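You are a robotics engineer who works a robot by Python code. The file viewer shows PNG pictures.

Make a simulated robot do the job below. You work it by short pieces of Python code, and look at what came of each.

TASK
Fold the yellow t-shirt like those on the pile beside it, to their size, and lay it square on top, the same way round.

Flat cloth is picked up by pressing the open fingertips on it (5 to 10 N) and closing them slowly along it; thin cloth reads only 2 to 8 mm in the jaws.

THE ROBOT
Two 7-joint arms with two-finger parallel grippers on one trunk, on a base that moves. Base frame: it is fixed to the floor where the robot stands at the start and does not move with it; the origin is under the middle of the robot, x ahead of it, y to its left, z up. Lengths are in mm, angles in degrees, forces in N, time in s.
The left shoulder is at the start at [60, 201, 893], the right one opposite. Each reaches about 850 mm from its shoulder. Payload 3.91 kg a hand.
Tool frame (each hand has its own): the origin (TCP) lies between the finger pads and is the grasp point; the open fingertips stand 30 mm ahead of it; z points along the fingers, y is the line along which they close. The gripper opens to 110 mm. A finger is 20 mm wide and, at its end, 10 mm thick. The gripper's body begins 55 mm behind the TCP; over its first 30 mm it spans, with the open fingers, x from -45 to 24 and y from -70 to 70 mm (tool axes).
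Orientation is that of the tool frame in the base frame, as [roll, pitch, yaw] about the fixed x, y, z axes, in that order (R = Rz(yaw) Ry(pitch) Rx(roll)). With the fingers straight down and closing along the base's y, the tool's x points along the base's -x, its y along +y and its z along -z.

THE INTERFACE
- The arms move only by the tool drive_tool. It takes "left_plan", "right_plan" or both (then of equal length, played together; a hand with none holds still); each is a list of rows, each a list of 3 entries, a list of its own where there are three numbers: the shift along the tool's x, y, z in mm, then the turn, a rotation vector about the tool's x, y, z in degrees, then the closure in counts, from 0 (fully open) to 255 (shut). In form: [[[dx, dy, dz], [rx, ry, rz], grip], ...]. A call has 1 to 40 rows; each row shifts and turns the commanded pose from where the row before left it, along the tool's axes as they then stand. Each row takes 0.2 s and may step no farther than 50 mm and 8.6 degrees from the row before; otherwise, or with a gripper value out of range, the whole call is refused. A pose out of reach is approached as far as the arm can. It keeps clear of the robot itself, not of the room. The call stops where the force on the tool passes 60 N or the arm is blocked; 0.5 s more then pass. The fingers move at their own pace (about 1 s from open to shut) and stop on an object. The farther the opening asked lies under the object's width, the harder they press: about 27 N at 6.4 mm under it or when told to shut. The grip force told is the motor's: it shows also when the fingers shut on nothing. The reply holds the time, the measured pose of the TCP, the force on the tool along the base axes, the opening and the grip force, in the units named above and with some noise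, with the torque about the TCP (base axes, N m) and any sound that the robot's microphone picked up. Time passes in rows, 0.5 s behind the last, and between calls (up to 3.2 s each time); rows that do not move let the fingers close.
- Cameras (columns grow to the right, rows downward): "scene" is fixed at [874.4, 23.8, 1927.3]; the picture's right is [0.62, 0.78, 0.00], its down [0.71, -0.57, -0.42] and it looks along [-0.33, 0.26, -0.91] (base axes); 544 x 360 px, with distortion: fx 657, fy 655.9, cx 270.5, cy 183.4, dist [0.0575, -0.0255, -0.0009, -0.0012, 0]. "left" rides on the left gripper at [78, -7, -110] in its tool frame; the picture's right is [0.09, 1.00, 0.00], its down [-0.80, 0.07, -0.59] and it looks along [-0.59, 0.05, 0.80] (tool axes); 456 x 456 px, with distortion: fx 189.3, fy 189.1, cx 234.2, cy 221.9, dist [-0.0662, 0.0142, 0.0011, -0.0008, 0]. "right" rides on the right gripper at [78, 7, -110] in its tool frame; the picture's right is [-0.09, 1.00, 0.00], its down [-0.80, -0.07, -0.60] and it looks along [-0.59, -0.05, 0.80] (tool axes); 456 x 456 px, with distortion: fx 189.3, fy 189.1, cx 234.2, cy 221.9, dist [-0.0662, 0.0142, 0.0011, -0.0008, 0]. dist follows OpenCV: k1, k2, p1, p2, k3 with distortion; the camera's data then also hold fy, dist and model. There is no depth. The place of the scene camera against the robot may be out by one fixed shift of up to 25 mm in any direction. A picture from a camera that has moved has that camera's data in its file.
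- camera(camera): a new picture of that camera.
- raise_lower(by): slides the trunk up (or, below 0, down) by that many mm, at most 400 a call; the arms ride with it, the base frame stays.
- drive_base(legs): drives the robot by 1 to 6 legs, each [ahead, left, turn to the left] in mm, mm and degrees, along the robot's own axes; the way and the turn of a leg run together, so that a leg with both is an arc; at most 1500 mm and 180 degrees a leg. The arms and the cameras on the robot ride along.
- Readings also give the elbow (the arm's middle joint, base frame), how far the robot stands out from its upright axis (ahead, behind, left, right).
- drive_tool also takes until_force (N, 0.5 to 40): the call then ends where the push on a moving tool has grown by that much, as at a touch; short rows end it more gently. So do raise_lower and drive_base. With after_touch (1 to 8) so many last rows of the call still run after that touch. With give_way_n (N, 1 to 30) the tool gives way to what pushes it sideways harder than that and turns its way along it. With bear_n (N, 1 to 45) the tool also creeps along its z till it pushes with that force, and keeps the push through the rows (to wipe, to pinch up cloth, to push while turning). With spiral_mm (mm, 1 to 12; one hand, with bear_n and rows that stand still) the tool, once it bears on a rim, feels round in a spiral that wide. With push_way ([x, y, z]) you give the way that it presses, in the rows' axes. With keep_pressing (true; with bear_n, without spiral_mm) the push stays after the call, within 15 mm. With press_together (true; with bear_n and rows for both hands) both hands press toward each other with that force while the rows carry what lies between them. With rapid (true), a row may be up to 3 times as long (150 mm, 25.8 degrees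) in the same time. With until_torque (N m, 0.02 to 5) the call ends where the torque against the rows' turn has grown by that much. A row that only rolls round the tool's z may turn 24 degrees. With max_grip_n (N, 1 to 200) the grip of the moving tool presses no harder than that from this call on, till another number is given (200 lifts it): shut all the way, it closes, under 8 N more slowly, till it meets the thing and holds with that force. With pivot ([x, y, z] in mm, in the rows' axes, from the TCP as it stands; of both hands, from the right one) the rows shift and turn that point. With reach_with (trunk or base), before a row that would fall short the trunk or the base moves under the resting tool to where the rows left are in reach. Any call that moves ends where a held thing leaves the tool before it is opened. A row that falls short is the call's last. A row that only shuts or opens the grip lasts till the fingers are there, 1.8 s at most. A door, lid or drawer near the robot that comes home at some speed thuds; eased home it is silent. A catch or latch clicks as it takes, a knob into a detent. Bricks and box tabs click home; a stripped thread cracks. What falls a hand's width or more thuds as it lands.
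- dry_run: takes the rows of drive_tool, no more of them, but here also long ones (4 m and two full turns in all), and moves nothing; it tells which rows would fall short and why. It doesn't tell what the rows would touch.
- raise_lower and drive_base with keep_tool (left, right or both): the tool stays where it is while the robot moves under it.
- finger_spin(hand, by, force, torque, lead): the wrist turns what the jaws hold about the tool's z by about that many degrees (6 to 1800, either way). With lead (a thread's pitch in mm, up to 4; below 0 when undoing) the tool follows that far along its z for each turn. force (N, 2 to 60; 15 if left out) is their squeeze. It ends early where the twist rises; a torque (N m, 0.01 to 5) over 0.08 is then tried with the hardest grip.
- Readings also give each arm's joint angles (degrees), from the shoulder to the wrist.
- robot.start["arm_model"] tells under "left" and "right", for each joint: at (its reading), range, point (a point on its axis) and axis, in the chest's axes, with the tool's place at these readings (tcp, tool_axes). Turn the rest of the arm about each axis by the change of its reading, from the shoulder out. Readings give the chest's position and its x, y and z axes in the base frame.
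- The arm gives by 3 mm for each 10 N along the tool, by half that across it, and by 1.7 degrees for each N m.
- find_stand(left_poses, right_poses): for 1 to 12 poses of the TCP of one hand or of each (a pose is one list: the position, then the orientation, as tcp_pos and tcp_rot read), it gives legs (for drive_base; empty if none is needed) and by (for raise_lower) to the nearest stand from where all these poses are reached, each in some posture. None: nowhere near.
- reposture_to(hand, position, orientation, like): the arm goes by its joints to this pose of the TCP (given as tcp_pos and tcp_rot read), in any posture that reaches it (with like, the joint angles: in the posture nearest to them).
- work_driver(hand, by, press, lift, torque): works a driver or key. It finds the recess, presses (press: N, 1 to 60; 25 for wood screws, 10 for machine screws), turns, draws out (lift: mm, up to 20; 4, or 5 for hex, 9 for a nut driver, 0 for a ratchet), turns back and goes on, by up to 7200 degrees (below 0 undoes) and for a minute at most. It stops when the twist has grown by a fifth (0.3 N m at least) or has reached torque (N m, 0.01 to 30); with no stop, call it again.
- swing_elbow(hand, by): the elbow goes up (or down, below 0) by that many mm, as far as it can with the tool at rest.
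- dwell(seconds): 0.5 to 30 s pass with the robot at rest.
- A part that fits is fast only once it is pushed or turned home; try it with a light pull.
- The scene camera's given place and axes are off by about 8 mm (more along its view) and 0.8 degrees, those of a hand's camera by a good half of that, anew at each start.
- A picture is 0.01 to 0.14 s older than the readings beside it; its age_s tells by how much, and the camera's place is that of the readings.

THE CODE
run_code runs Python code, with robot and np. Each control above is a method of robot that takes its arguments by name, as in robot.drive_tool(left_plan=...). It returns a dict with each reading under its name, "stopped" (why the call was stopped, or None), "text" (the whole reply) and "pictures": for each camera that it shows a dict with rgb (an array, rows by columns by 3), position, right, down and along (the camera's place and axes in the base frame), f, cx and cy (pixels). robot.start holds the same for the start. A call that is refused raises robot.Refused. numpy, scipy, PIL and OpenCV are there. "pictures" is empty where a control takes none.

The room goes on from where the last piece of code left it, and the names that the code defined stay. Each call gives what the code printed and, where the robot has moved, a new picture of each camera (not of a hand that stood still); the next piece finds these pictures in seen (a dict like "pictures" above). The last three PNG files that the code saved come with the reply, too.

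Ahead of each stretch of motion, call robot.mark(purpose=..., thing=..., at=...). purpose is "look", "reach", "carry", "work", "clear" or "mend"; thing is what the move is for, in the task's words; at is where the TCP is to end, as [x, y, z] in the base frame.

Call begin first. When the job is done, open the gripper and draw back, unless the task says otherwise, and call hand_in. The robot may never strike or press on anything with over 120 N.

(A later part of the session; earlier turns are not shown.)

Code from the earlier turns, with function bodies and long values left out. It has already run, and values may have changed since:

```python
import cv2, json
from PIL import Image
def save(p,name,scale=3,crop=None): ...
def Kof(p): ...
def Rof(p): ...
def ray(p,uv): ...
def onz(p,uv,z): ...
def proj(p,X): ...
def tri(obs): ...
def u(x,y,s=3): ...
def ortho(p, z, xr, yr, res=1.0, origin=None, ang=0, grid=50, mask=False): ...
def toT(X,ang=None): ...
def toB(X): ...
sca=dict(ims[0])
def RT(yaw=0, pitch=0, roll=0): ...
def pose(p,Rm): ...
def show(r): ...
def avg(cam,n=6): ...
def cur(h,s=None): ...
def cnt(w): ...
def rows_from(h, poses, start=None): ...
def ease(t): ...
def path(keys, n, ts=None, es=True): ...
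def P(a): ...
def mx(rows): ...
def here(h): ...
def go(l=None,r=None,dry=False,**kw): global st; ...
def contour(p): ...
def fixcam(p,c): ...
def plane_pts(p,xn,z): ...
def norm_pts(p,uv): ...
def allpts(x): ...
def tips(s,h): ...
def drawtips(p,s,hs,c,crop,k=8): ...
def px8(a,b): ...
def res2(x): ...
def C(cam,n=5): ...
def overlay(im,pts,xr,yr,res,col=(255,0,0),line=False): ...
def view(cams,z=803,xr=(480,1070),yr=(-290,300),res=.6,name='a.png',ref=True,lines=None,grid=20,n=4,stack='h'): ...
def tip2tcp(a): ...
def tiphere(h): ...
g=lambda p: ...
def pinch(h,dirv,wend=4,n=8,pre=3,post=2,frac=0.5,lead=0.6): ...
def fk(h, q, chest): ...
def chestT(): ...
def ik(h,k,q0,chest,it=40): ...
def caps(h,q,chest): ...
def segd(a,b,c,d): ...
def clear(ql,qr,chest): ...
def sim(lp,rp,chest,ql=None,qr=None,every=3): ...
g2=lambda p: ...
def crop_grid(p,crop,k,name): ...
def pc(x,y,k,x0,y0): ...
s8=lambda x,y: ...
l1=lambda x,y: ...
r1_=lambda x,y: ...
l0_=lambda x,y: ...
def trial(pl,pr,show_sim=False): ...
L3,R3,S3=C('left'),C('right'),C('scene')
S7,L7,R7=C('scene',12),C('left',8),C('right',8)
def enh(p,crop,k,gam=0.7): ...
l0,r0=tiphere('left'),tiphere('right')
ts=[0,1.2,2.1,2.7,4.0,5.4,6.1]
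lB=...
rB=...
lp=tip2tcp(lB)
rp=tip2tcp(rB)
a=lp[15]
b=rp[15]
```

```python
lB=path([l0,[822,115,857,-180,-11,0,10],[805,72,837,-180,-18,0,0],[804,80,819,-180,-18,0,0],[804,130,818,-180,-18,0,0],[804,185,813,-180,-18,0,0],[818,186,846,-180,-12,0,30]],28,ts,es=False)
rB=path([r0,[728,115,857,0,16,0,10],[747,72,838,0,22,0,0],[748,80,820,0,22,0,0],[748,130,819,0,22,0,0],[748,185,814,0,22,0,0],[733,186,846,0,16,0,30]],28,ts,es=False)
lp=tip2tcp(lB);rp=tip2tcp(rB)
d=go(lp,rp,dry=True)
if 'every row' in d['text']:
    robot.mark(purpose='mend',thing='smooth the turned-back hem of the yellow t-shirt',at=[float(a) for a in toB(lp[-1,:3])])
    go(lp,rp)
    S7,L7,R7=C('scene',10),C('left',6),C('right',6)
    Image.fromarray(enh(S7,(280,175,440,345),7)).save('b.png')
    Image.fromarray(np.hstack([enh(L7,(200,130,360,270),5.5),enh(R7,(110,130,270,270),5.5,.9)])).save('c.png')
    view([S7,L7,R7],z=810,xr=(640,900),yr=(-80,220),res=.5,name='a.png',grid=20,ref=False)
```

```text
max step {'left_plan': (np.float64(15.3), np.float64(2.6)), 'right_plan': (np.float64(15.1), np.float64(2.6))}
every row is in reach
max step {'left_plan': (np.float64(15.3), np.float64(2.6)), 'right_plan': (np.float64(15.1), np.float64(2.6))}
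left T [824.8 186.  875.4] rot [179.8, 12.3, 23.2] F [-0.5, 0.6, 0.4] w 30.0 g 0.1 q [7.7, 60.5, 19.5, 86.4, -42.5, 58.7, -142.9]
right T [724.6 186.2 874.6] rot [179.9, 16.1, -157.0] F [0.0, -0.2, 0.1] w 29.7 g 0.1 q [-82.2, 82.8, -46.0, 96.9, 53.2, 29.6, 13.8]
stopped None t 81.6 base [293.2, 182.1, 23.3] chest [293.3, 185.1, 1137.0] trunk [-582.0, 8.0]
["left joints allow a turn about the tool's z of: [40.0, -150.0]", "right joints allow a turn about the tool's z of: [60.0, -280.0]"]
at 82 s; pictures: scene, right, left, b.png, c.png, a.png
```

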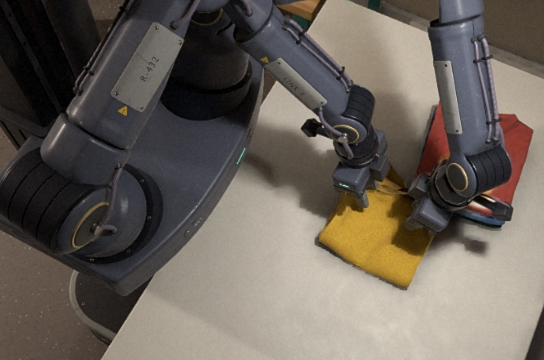

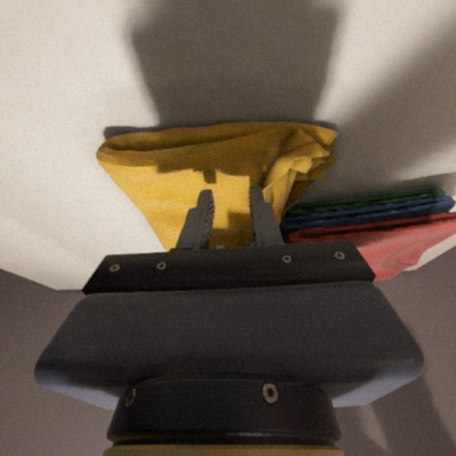

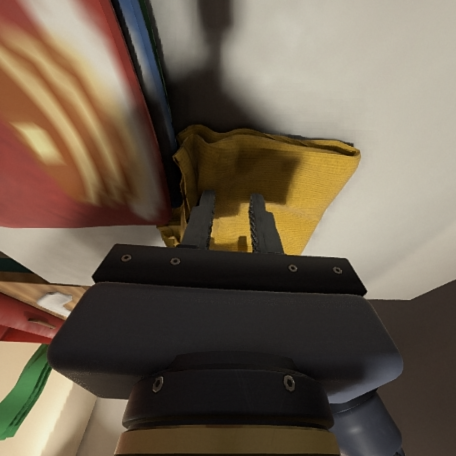

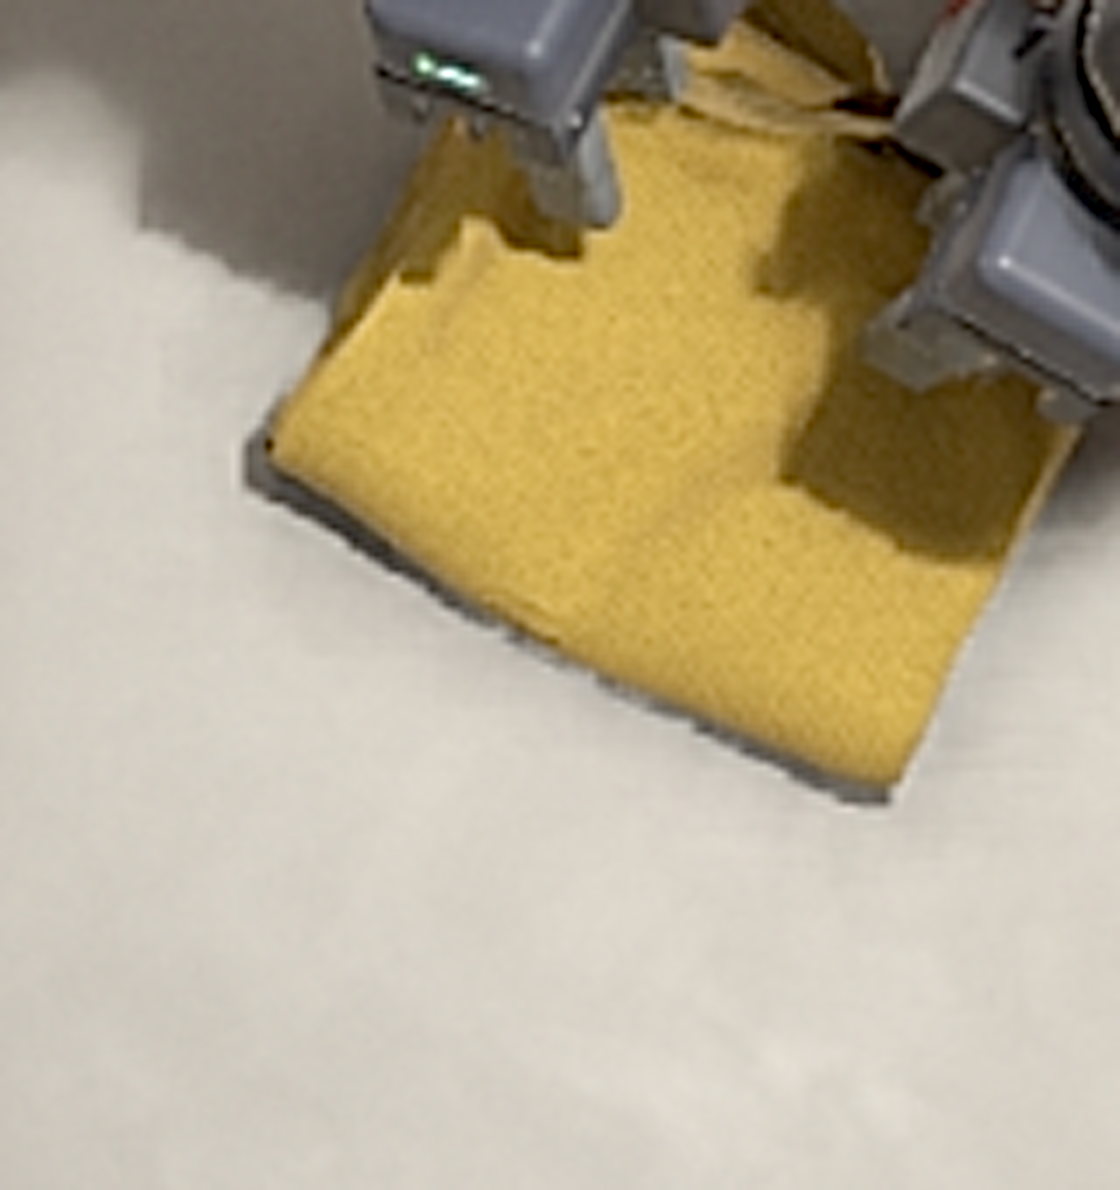

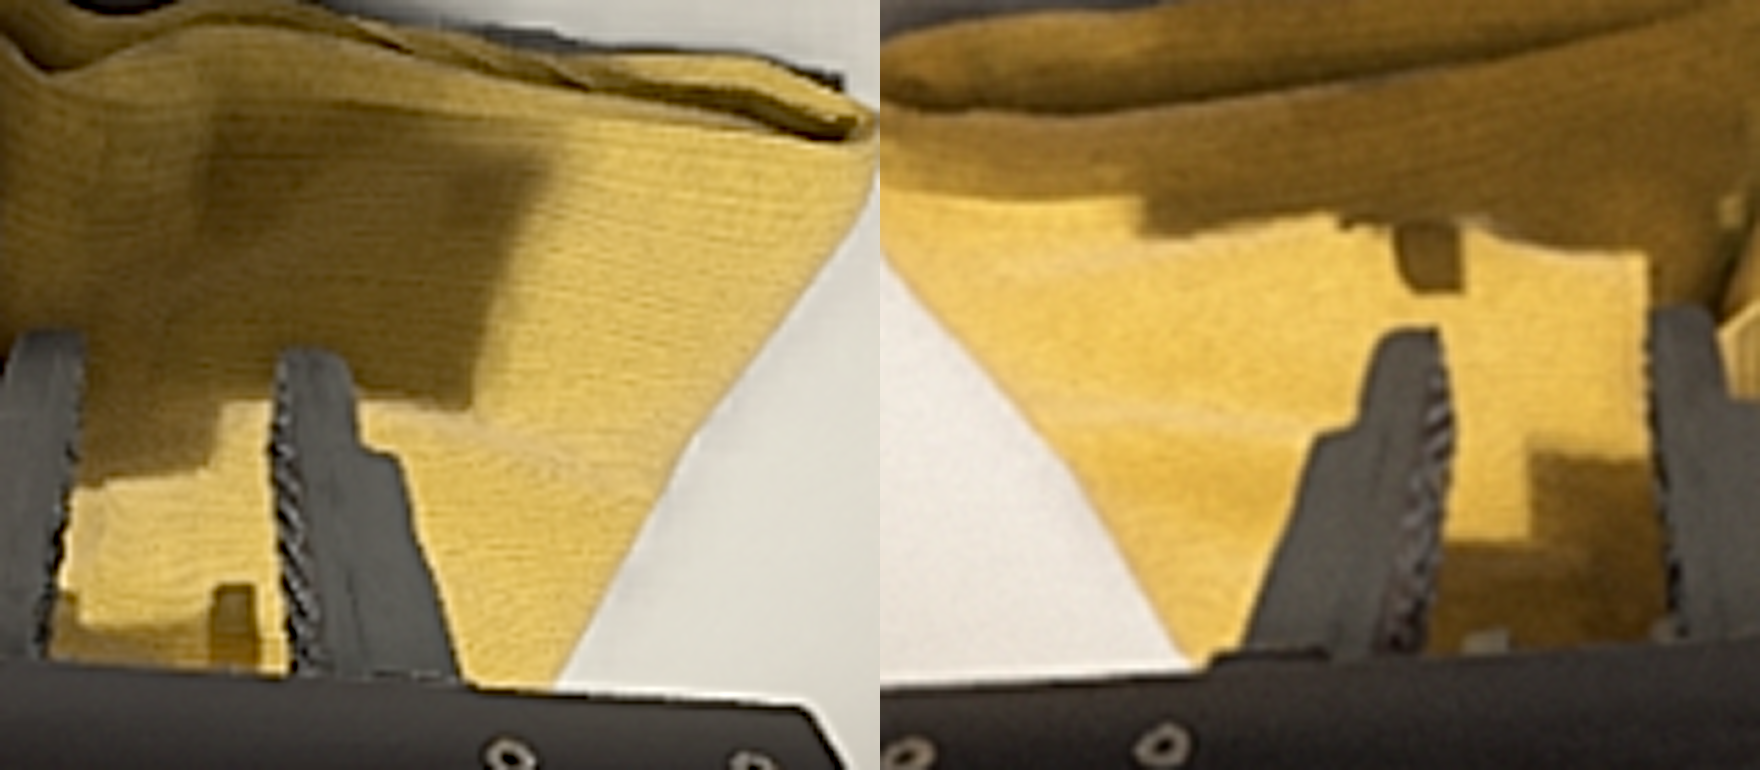

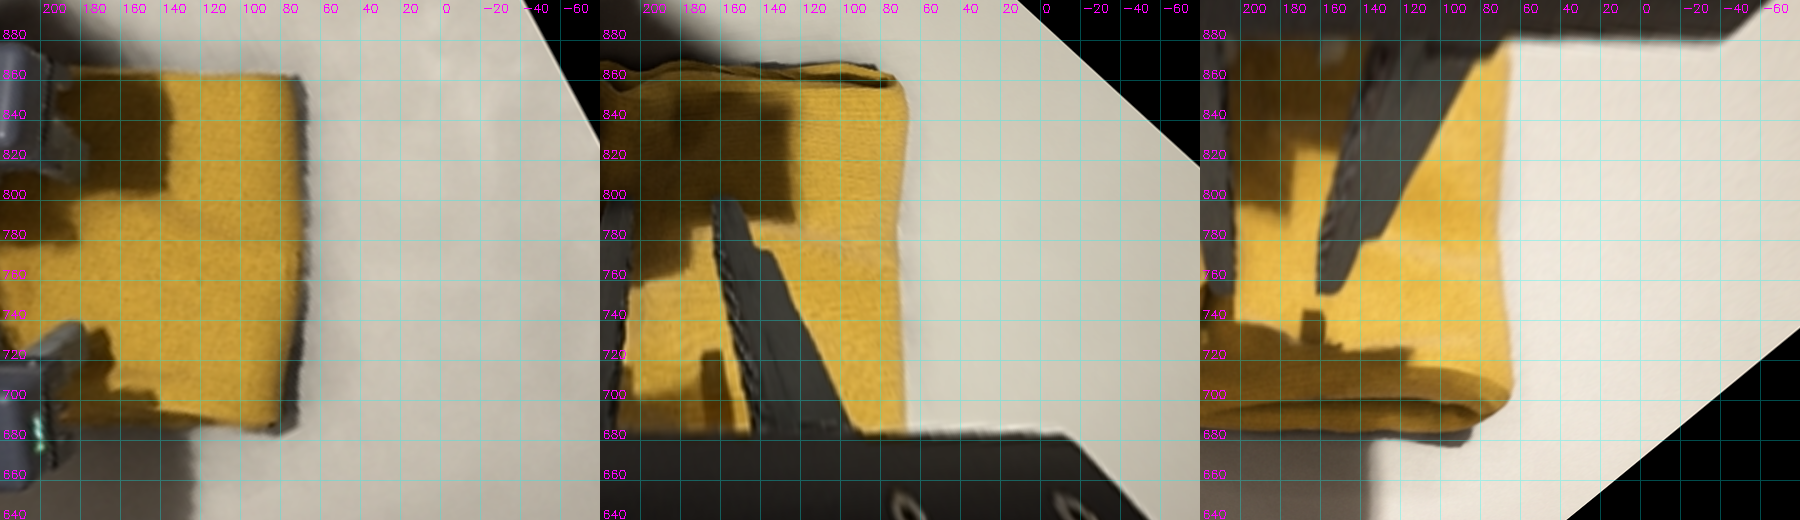

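```python
Image.fromarray(np.hstack([enh(L7,(120,100,260,260),6),enh(R7,(230,100,370,260),6,.8)])).save('c.png')
view([S7,L7,R7],z=812,xr=(640,900),yr=(50,350),res=.5,name='a.png',grid=20,ref=False)
a=np.hstack([enh(sca,(330,80,544,260),4),enh(S7,(330,80,544,260),4)]);Image.fromarray(a).save('b.png')
```

```text
at 82 s; pictures: c.png, a.png, b.png
```

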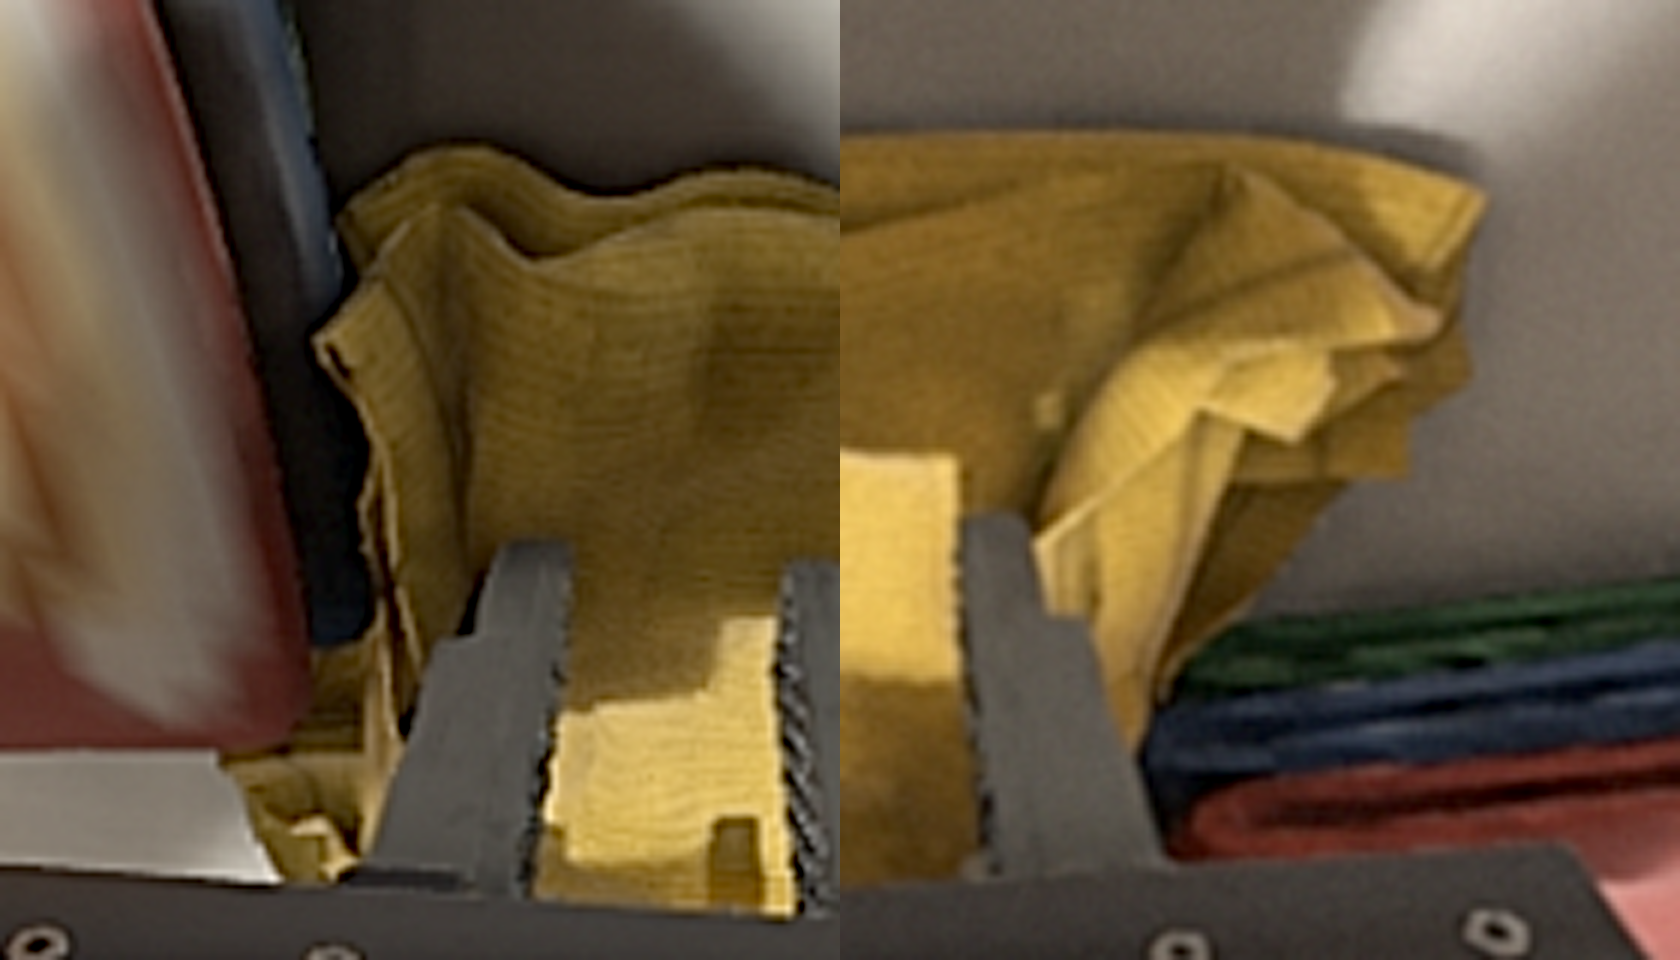

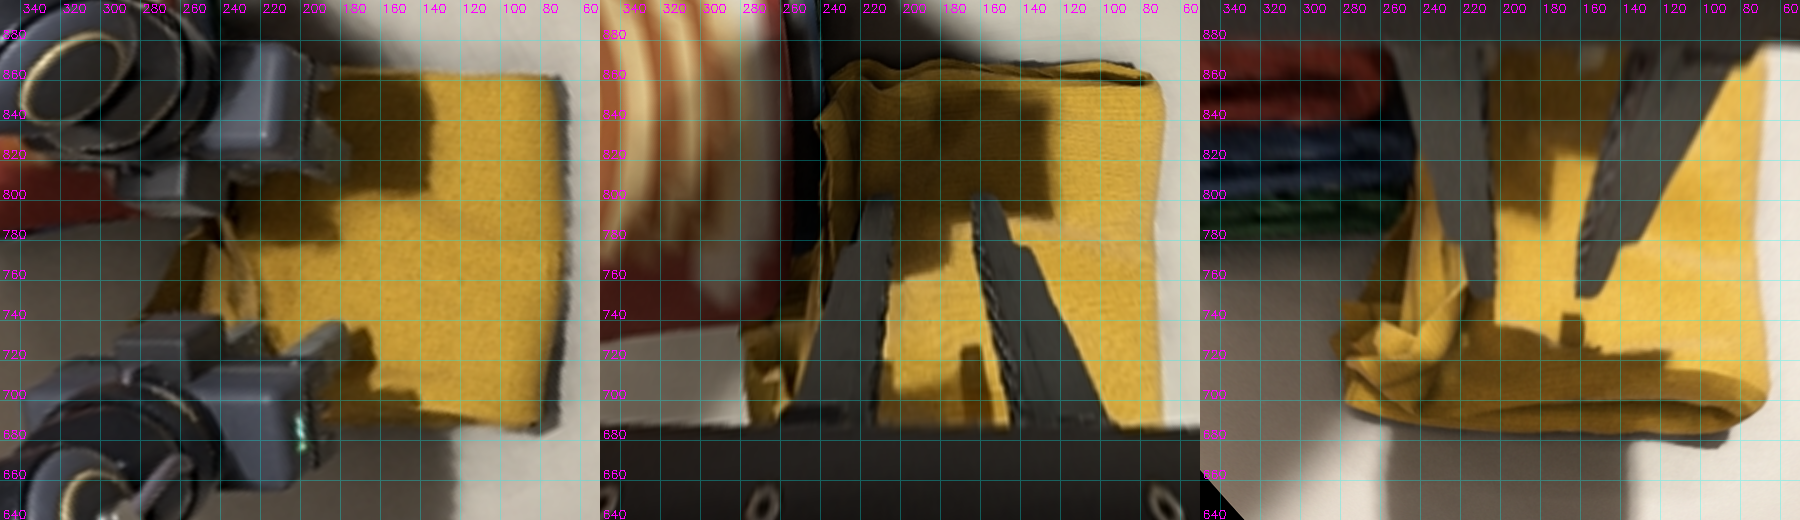

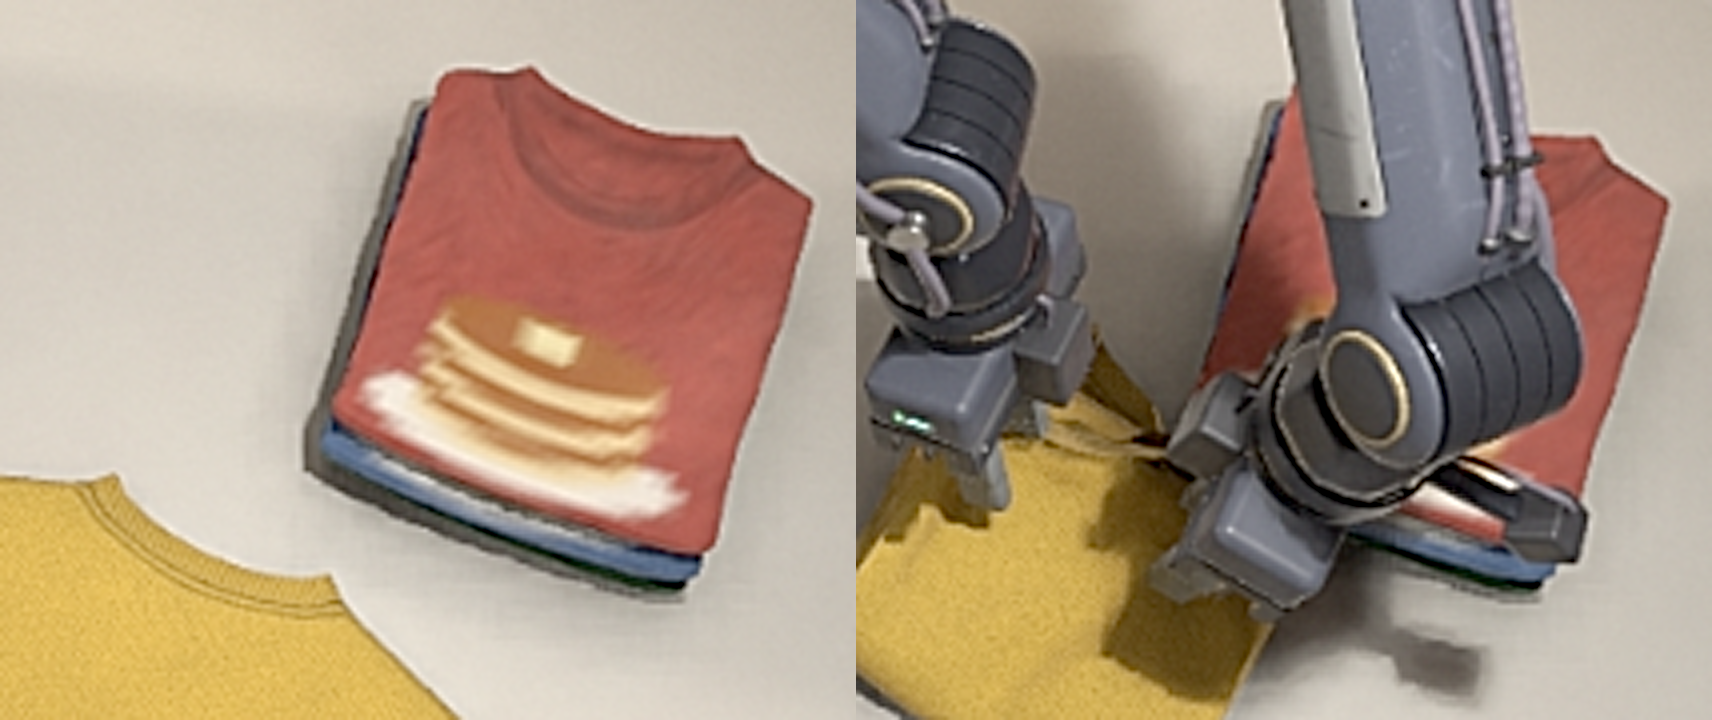

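```python
robot.mark(purpose='mend',thing='draw the yellow t-shirt back from the pile',at=[float(a) for a in toB([820,60,848])])
l0,r0=tiphere('left'),tiphere('right')
lp=tip2tcp(path([l0,[818,156,832,-180,-12,0,30],[818,150,812,-180,-12,0,30]],7,es=False))
rp=tip2tcp(path([r0,[733,156,832,0,16,0,30],[733,150,812,0,16,0,30]],7,es=False))
go(lp,rp,until_force=2)
print(tiphere('left').round(1),tiphere('right').round(1))
l0,r0=here('left'),here('right')
l1_=l0.copy();l1_[1]-=90;r1=r0.copy();r1[1]-=90
go(np.vstack([[l0],path([l0,l1_],9)]),np.vstack([[r0],path([r0,r1],9)]),bear_n=3)
print(tiphere('left').round(1),tiphere('right').round(1))
S7,L7,R7=C('scene',10),C('left',6),C('right',6)
Image.fromarray(enh(S7,(280,175,440,345),7)).save('b.png')
Image.fromarray(np.hstack([enh(L7,(60,120,260,270),4.5),enh(R7,(210,120,410,270),4.5,.9)])).save('c.png')
view([S7,L7,R7],z=812,xr=(640,900),yr=(-50,250),res=.5,name='a.png',grid=20,ref=False)
```

```text
max step {'left_plan': (np.float64(9.5), np.float64(0.4)), 'right_plan': (np.float64(9.5), np.float64(0.3))}
left T [824.5 150.6 844. ] rot [180.0, 11.9, 23.3] F [-0.6, 0.3, 2.1] w 30.0 g 0.2 q [4.0, 66.4, 18.3, 83.8, -43.9, 55.9, -138.8]
right T [724.8 151.2 843.5] rot [-180.0, 16.0, -156.4] F [-0.1, -0.1, 1.1] w 29.7 g 0.1 q [-76.1, 82.1, -40.3, 101.5, 57.3, 20.3, 4.5]
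stopped stopped in row 7 (left hand): the force on the tool changed by as much as was asked; the commanded pose now lies on the row's line, as far along as the tool got t 84.7 base [293.2, 182.1, 23.3] chest [293.4, 184.9, 1137.4] trunk [-582.0, 8.0]
["left joints allow a turn about the tool's z of: [40.0, -150.0]", "right joints allow a turn about the tool's z of: [80.0, -280.0]", "stopped in row 7 (left hand): the force on the tool changed by as much as was asked; the commanded pose now lies on the row's line, as far along as the tool got"]
[ 818.3  150.6  814.7 -180.   -12.     0.    30. ] [733.1 151.2 814.7   0.   16.    0.   30. ]
max step {'left_plan': (np.float64(13.0), np.float64(0.1)), 'right_plan': (np.float64(13.0), np.float64(0.3))}
left T [824.2  59.1 843.1] rot [-179.9, 12.0, 23.3] F [-1.2, 1.1, 2.9] w 30.0 g 0.0 q [-5.8, 73.1, 19.8, 76.3, -42.0, 58.7, -132.1]
right T [725.5  60.  842.1] rot [179.9, 16.0, -157.0] F [-0.3, 0.5, 2.2] w 29.7 g 0.1 q [-57.0, 70.0, -28.2, 114.4, 55.2, 1.3, -12.1]
stopped None t 87.2 base [293.2, 182.1, 23.3] chest [293.9, 184.3, 1137.4] trunk [-582.0, 8.0]
["left joints allow a turn about the tool's z of: [50.0, -200.0]", "right joints allow a turn about the tool's z of: [290.0, -290.0]"]
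[ 818.    59.1  813.8 -180.   -12.     0.    30. ] [733.8  60.  813.3   0.   16.    0.   30. ]
at 88 s; pictures: scene, right, left, b.png, c.png, a.png
```

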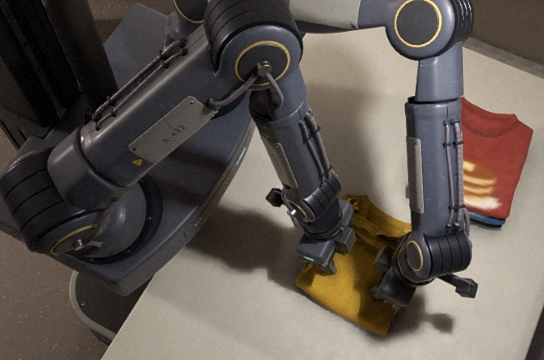

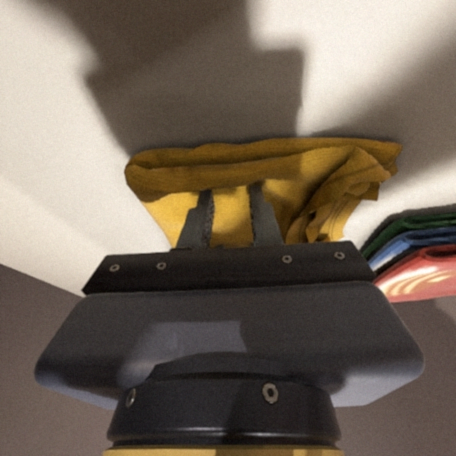

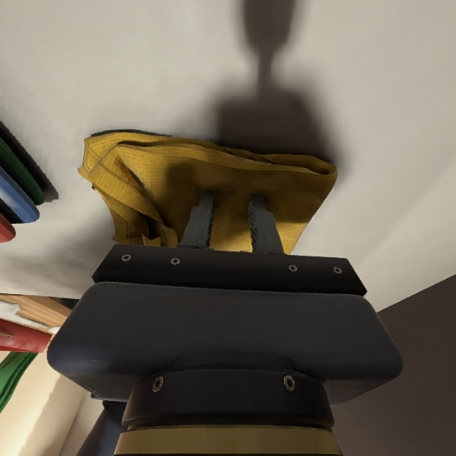

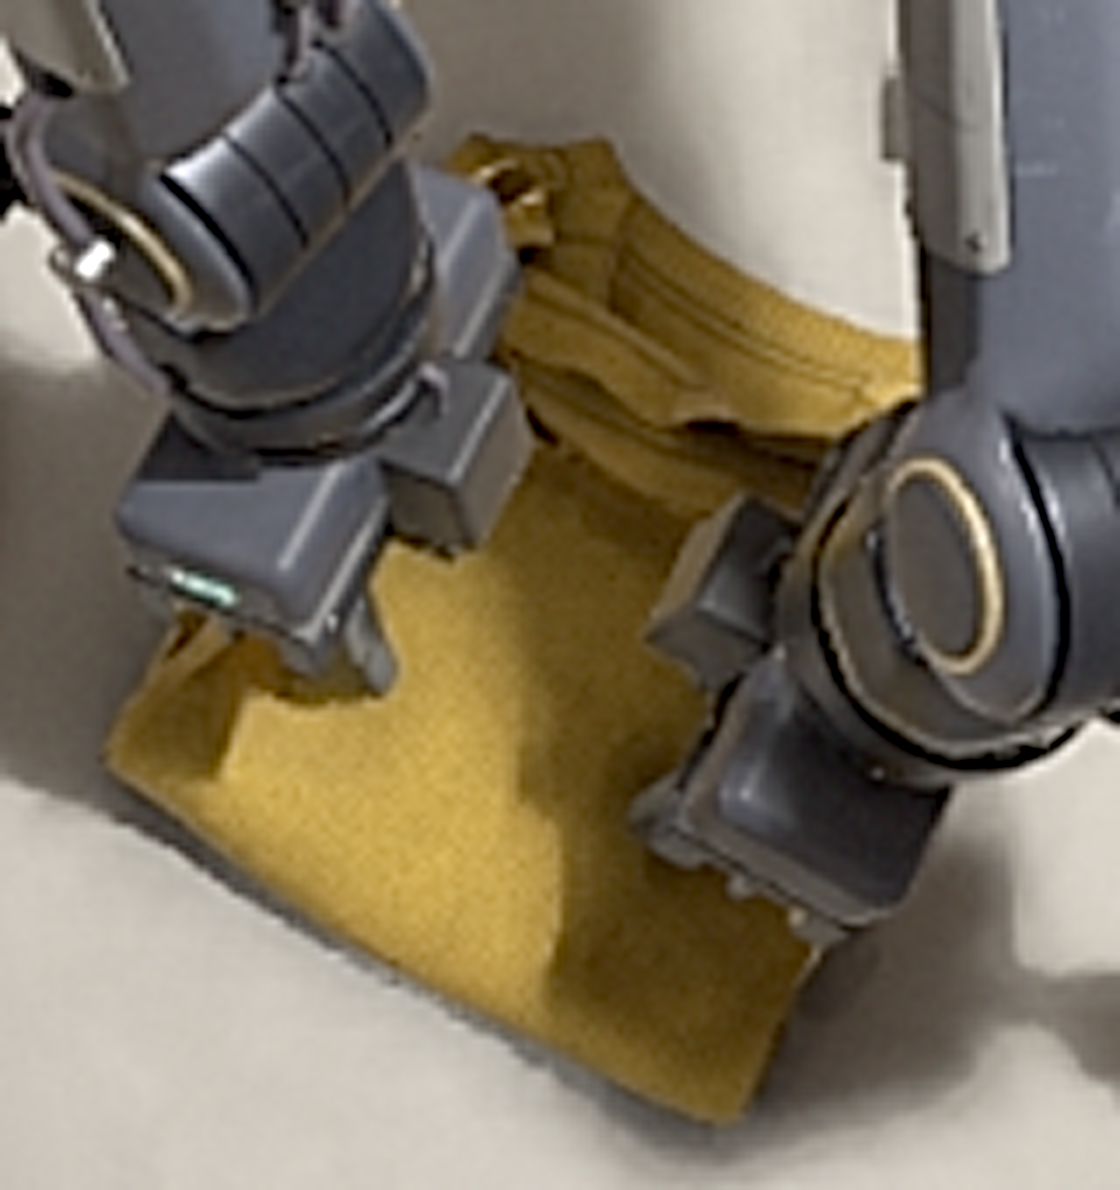

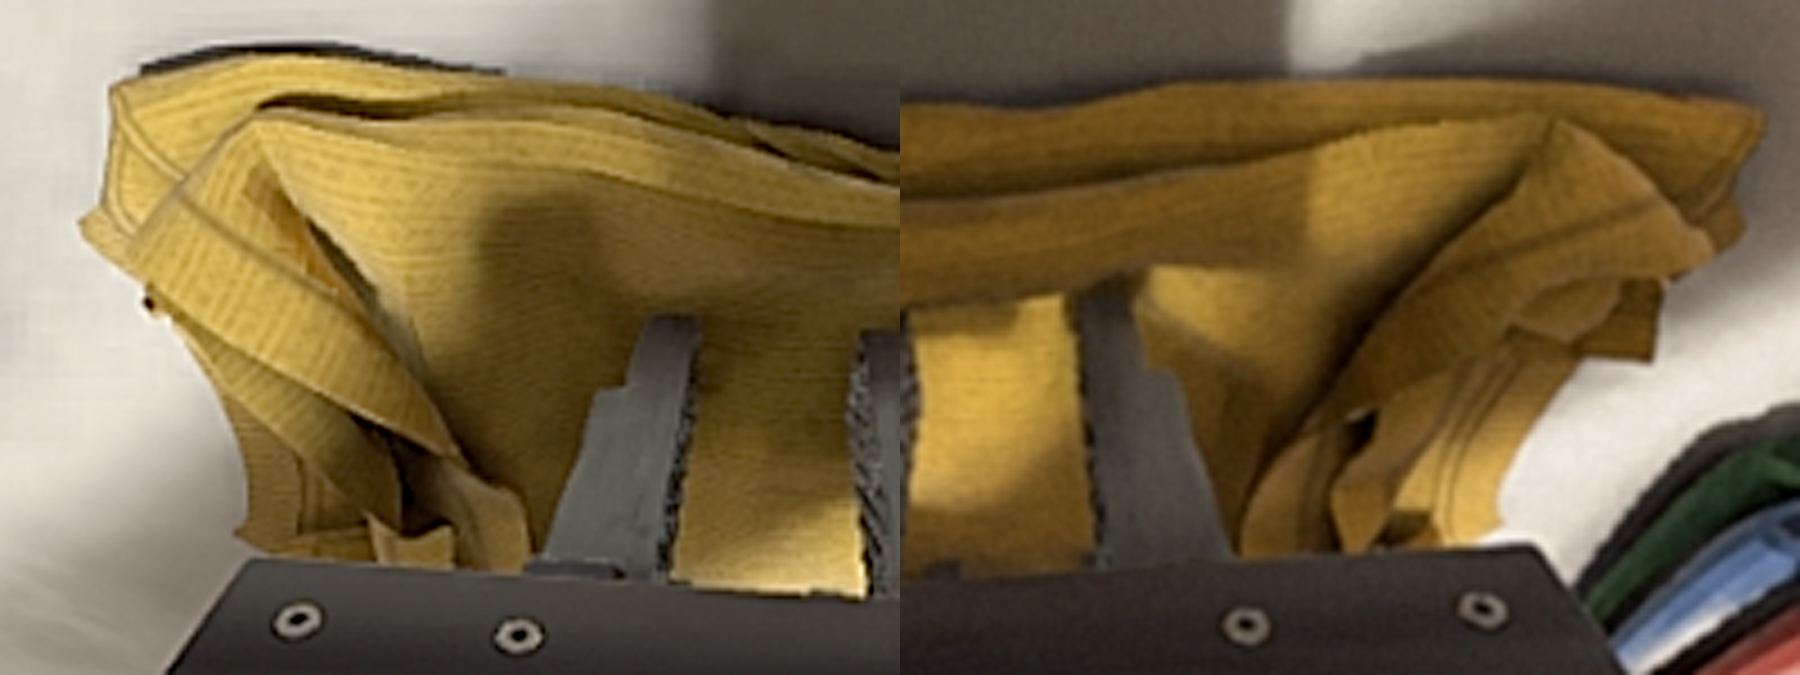

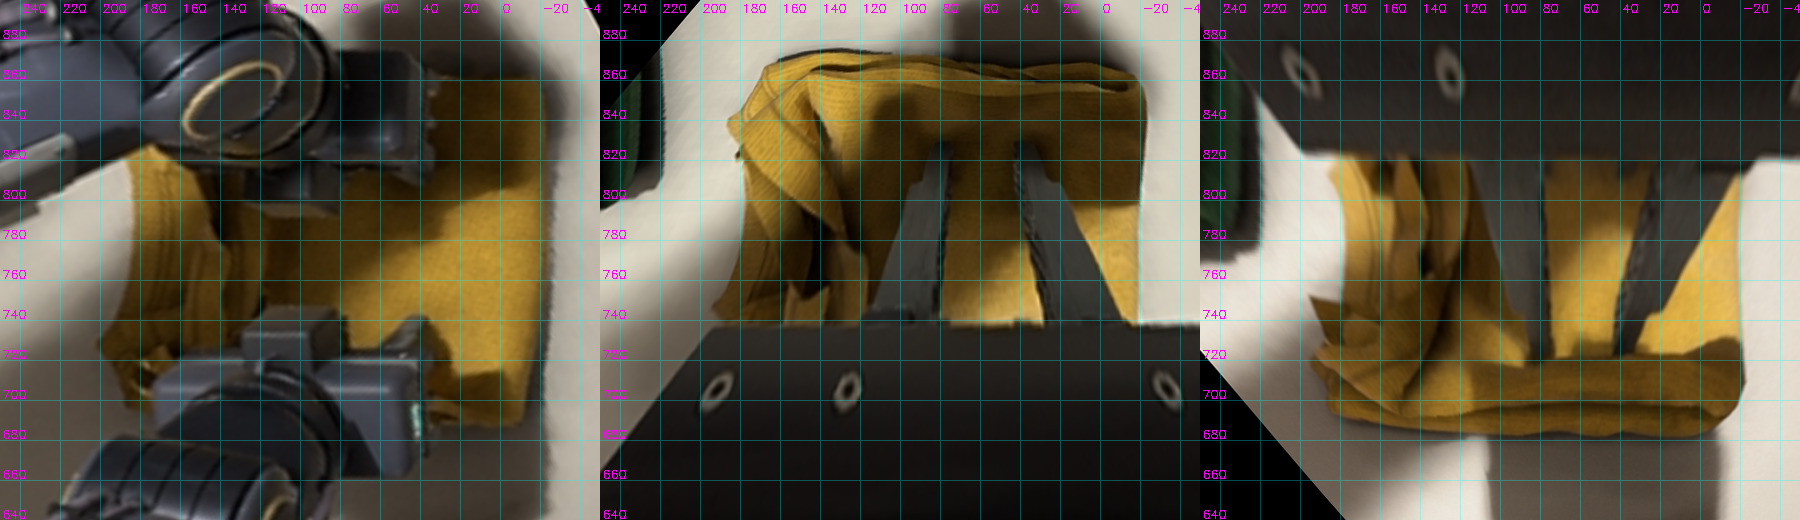

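```python
robot.mark(purpose='mend',thing='hold the yellow t-shirt down and smooth its hem',at=[float(a) for a in toB([790,200,845])])
r0=here('right')
go(None,[r0]*4,bear_n=7,keep_pressing=True)
l0=tiphere('left')
lB=path([l0,[808,72,832,-180,-13,0,10],[782,94,826,-180,-14,0,0],[781,101,816.5,-180,-14,0,0],[781,132,815,-180,-14,0,0],[781,162,811,-180,-14,0,0],[781,192,810,-180,-14,0,0],[790,200,840,-180,-12,0,0]],28,[0,1,2,2.6,3.8,5,6,6.8],es=False)
lp=tip2tcp(lB)
sim(lp,[here('right')]*len(lp),chestT(),every=6)
go(lp,None)
S7,L7,R7=C('scene',10),C('left',6),C('right',6)
Image.fromarray(enh(S7,(280,175,440,345),7)).save('b.png')
Image.fromarray(np.hstack([enh(L7,(170,120,370,270),4.5),enh(R7,(210,120,410,270),4.5,.9)])).save('c.png')
view([S7,L7,R7],z=812,xr=(640,900),yr=(-50,250),res=.5,name='a.png',grid=20,ref=False)
```

```text
max step {'right_plan': (np.float64(0.0), np.float64(0.3))}
left T [824.1  59.5 843.1] rot [-179.9, 11.9, 23.3] F [-0.9, 1.1, 2.9] w 30.0 g 0.0 q [-5.7, 73.1, 19.8, 76.3, -42.0, 58.6, -132.1]
right T [725.7  60.6 840.4] rot [179.8, 15.9, -156.4] F [-0.2, -0.6, 5.3] w 29.7 g 0.1 q [-56.3, 70.0, -27.7, 114.2, 54.7, 0.9, -12.5]
stopped None t 88.8 base [293.2, 182.1, 23.3] chest [293.5, 184.3, 1137.5] trunk [-582.0, 8.0]
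["right joints allow a turn about the tool's z of: [290.0, -360.0]"]
0 err 0 0 (54, 'body', 'body') [  -5   73   20   76  -42   59 -133] [-57  71 -28 114  55   1 -12]
6 err 0 0 (28, 'body', 'body') [  -3   68   20   85  -42   57 -132] [-57  71 -28 114  55   1 -12]
12 err 0 0 (21, 'body', 'body') [   0   67   19   88  -43   55 -133] [-57  71 -28 114  55   1 -12]
18 err 0 0 (21, 'body', 'body') [   4   65   18   90  -44   54 -136] [-57  71 -28 114  55   1 -12]
24 err 0 0 (30, 'body', 'body') [   9   63   17   92  -45   53 -140] [-57  71 -28 114  55   1 -12]
27 err 0 0 (41, 'body', 'body') [   9   58   18   93  -44   54 -141] [-57  71 -28 114  55   1 -12]
max step {'left_plan': (np.float64(13.6), np.float64(0.9))}
left T [796.  200.5 868.9] rot [180.0, 12.0, 23.2] F [-0.7, 0.8, 0.3] w 0.0 g 20.6 q [9.4, 57.7, 18.2, 93.9, -44.4, 53.8, -140.9]
right T [725.9  60.5 840. ] rot [179.8, 16.0, -156.5] F [-0.6, -0.3, 7.0] w 29.7 g 0.0 q [-56.1, 70.0, -27.5, 114.2, 54.7, 0.7, -12.6]
stopped None t 94.8 base [293.2, 182.1, 23.3] chest [293.3, 184.6, 1137.4] trunk [-582.0, 8.0]
["left joints allow a turn about the tool's z of: [40.0, -260.0]"]
at 97 s; pictures: scene, left, b.png, c.png, a.png
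```

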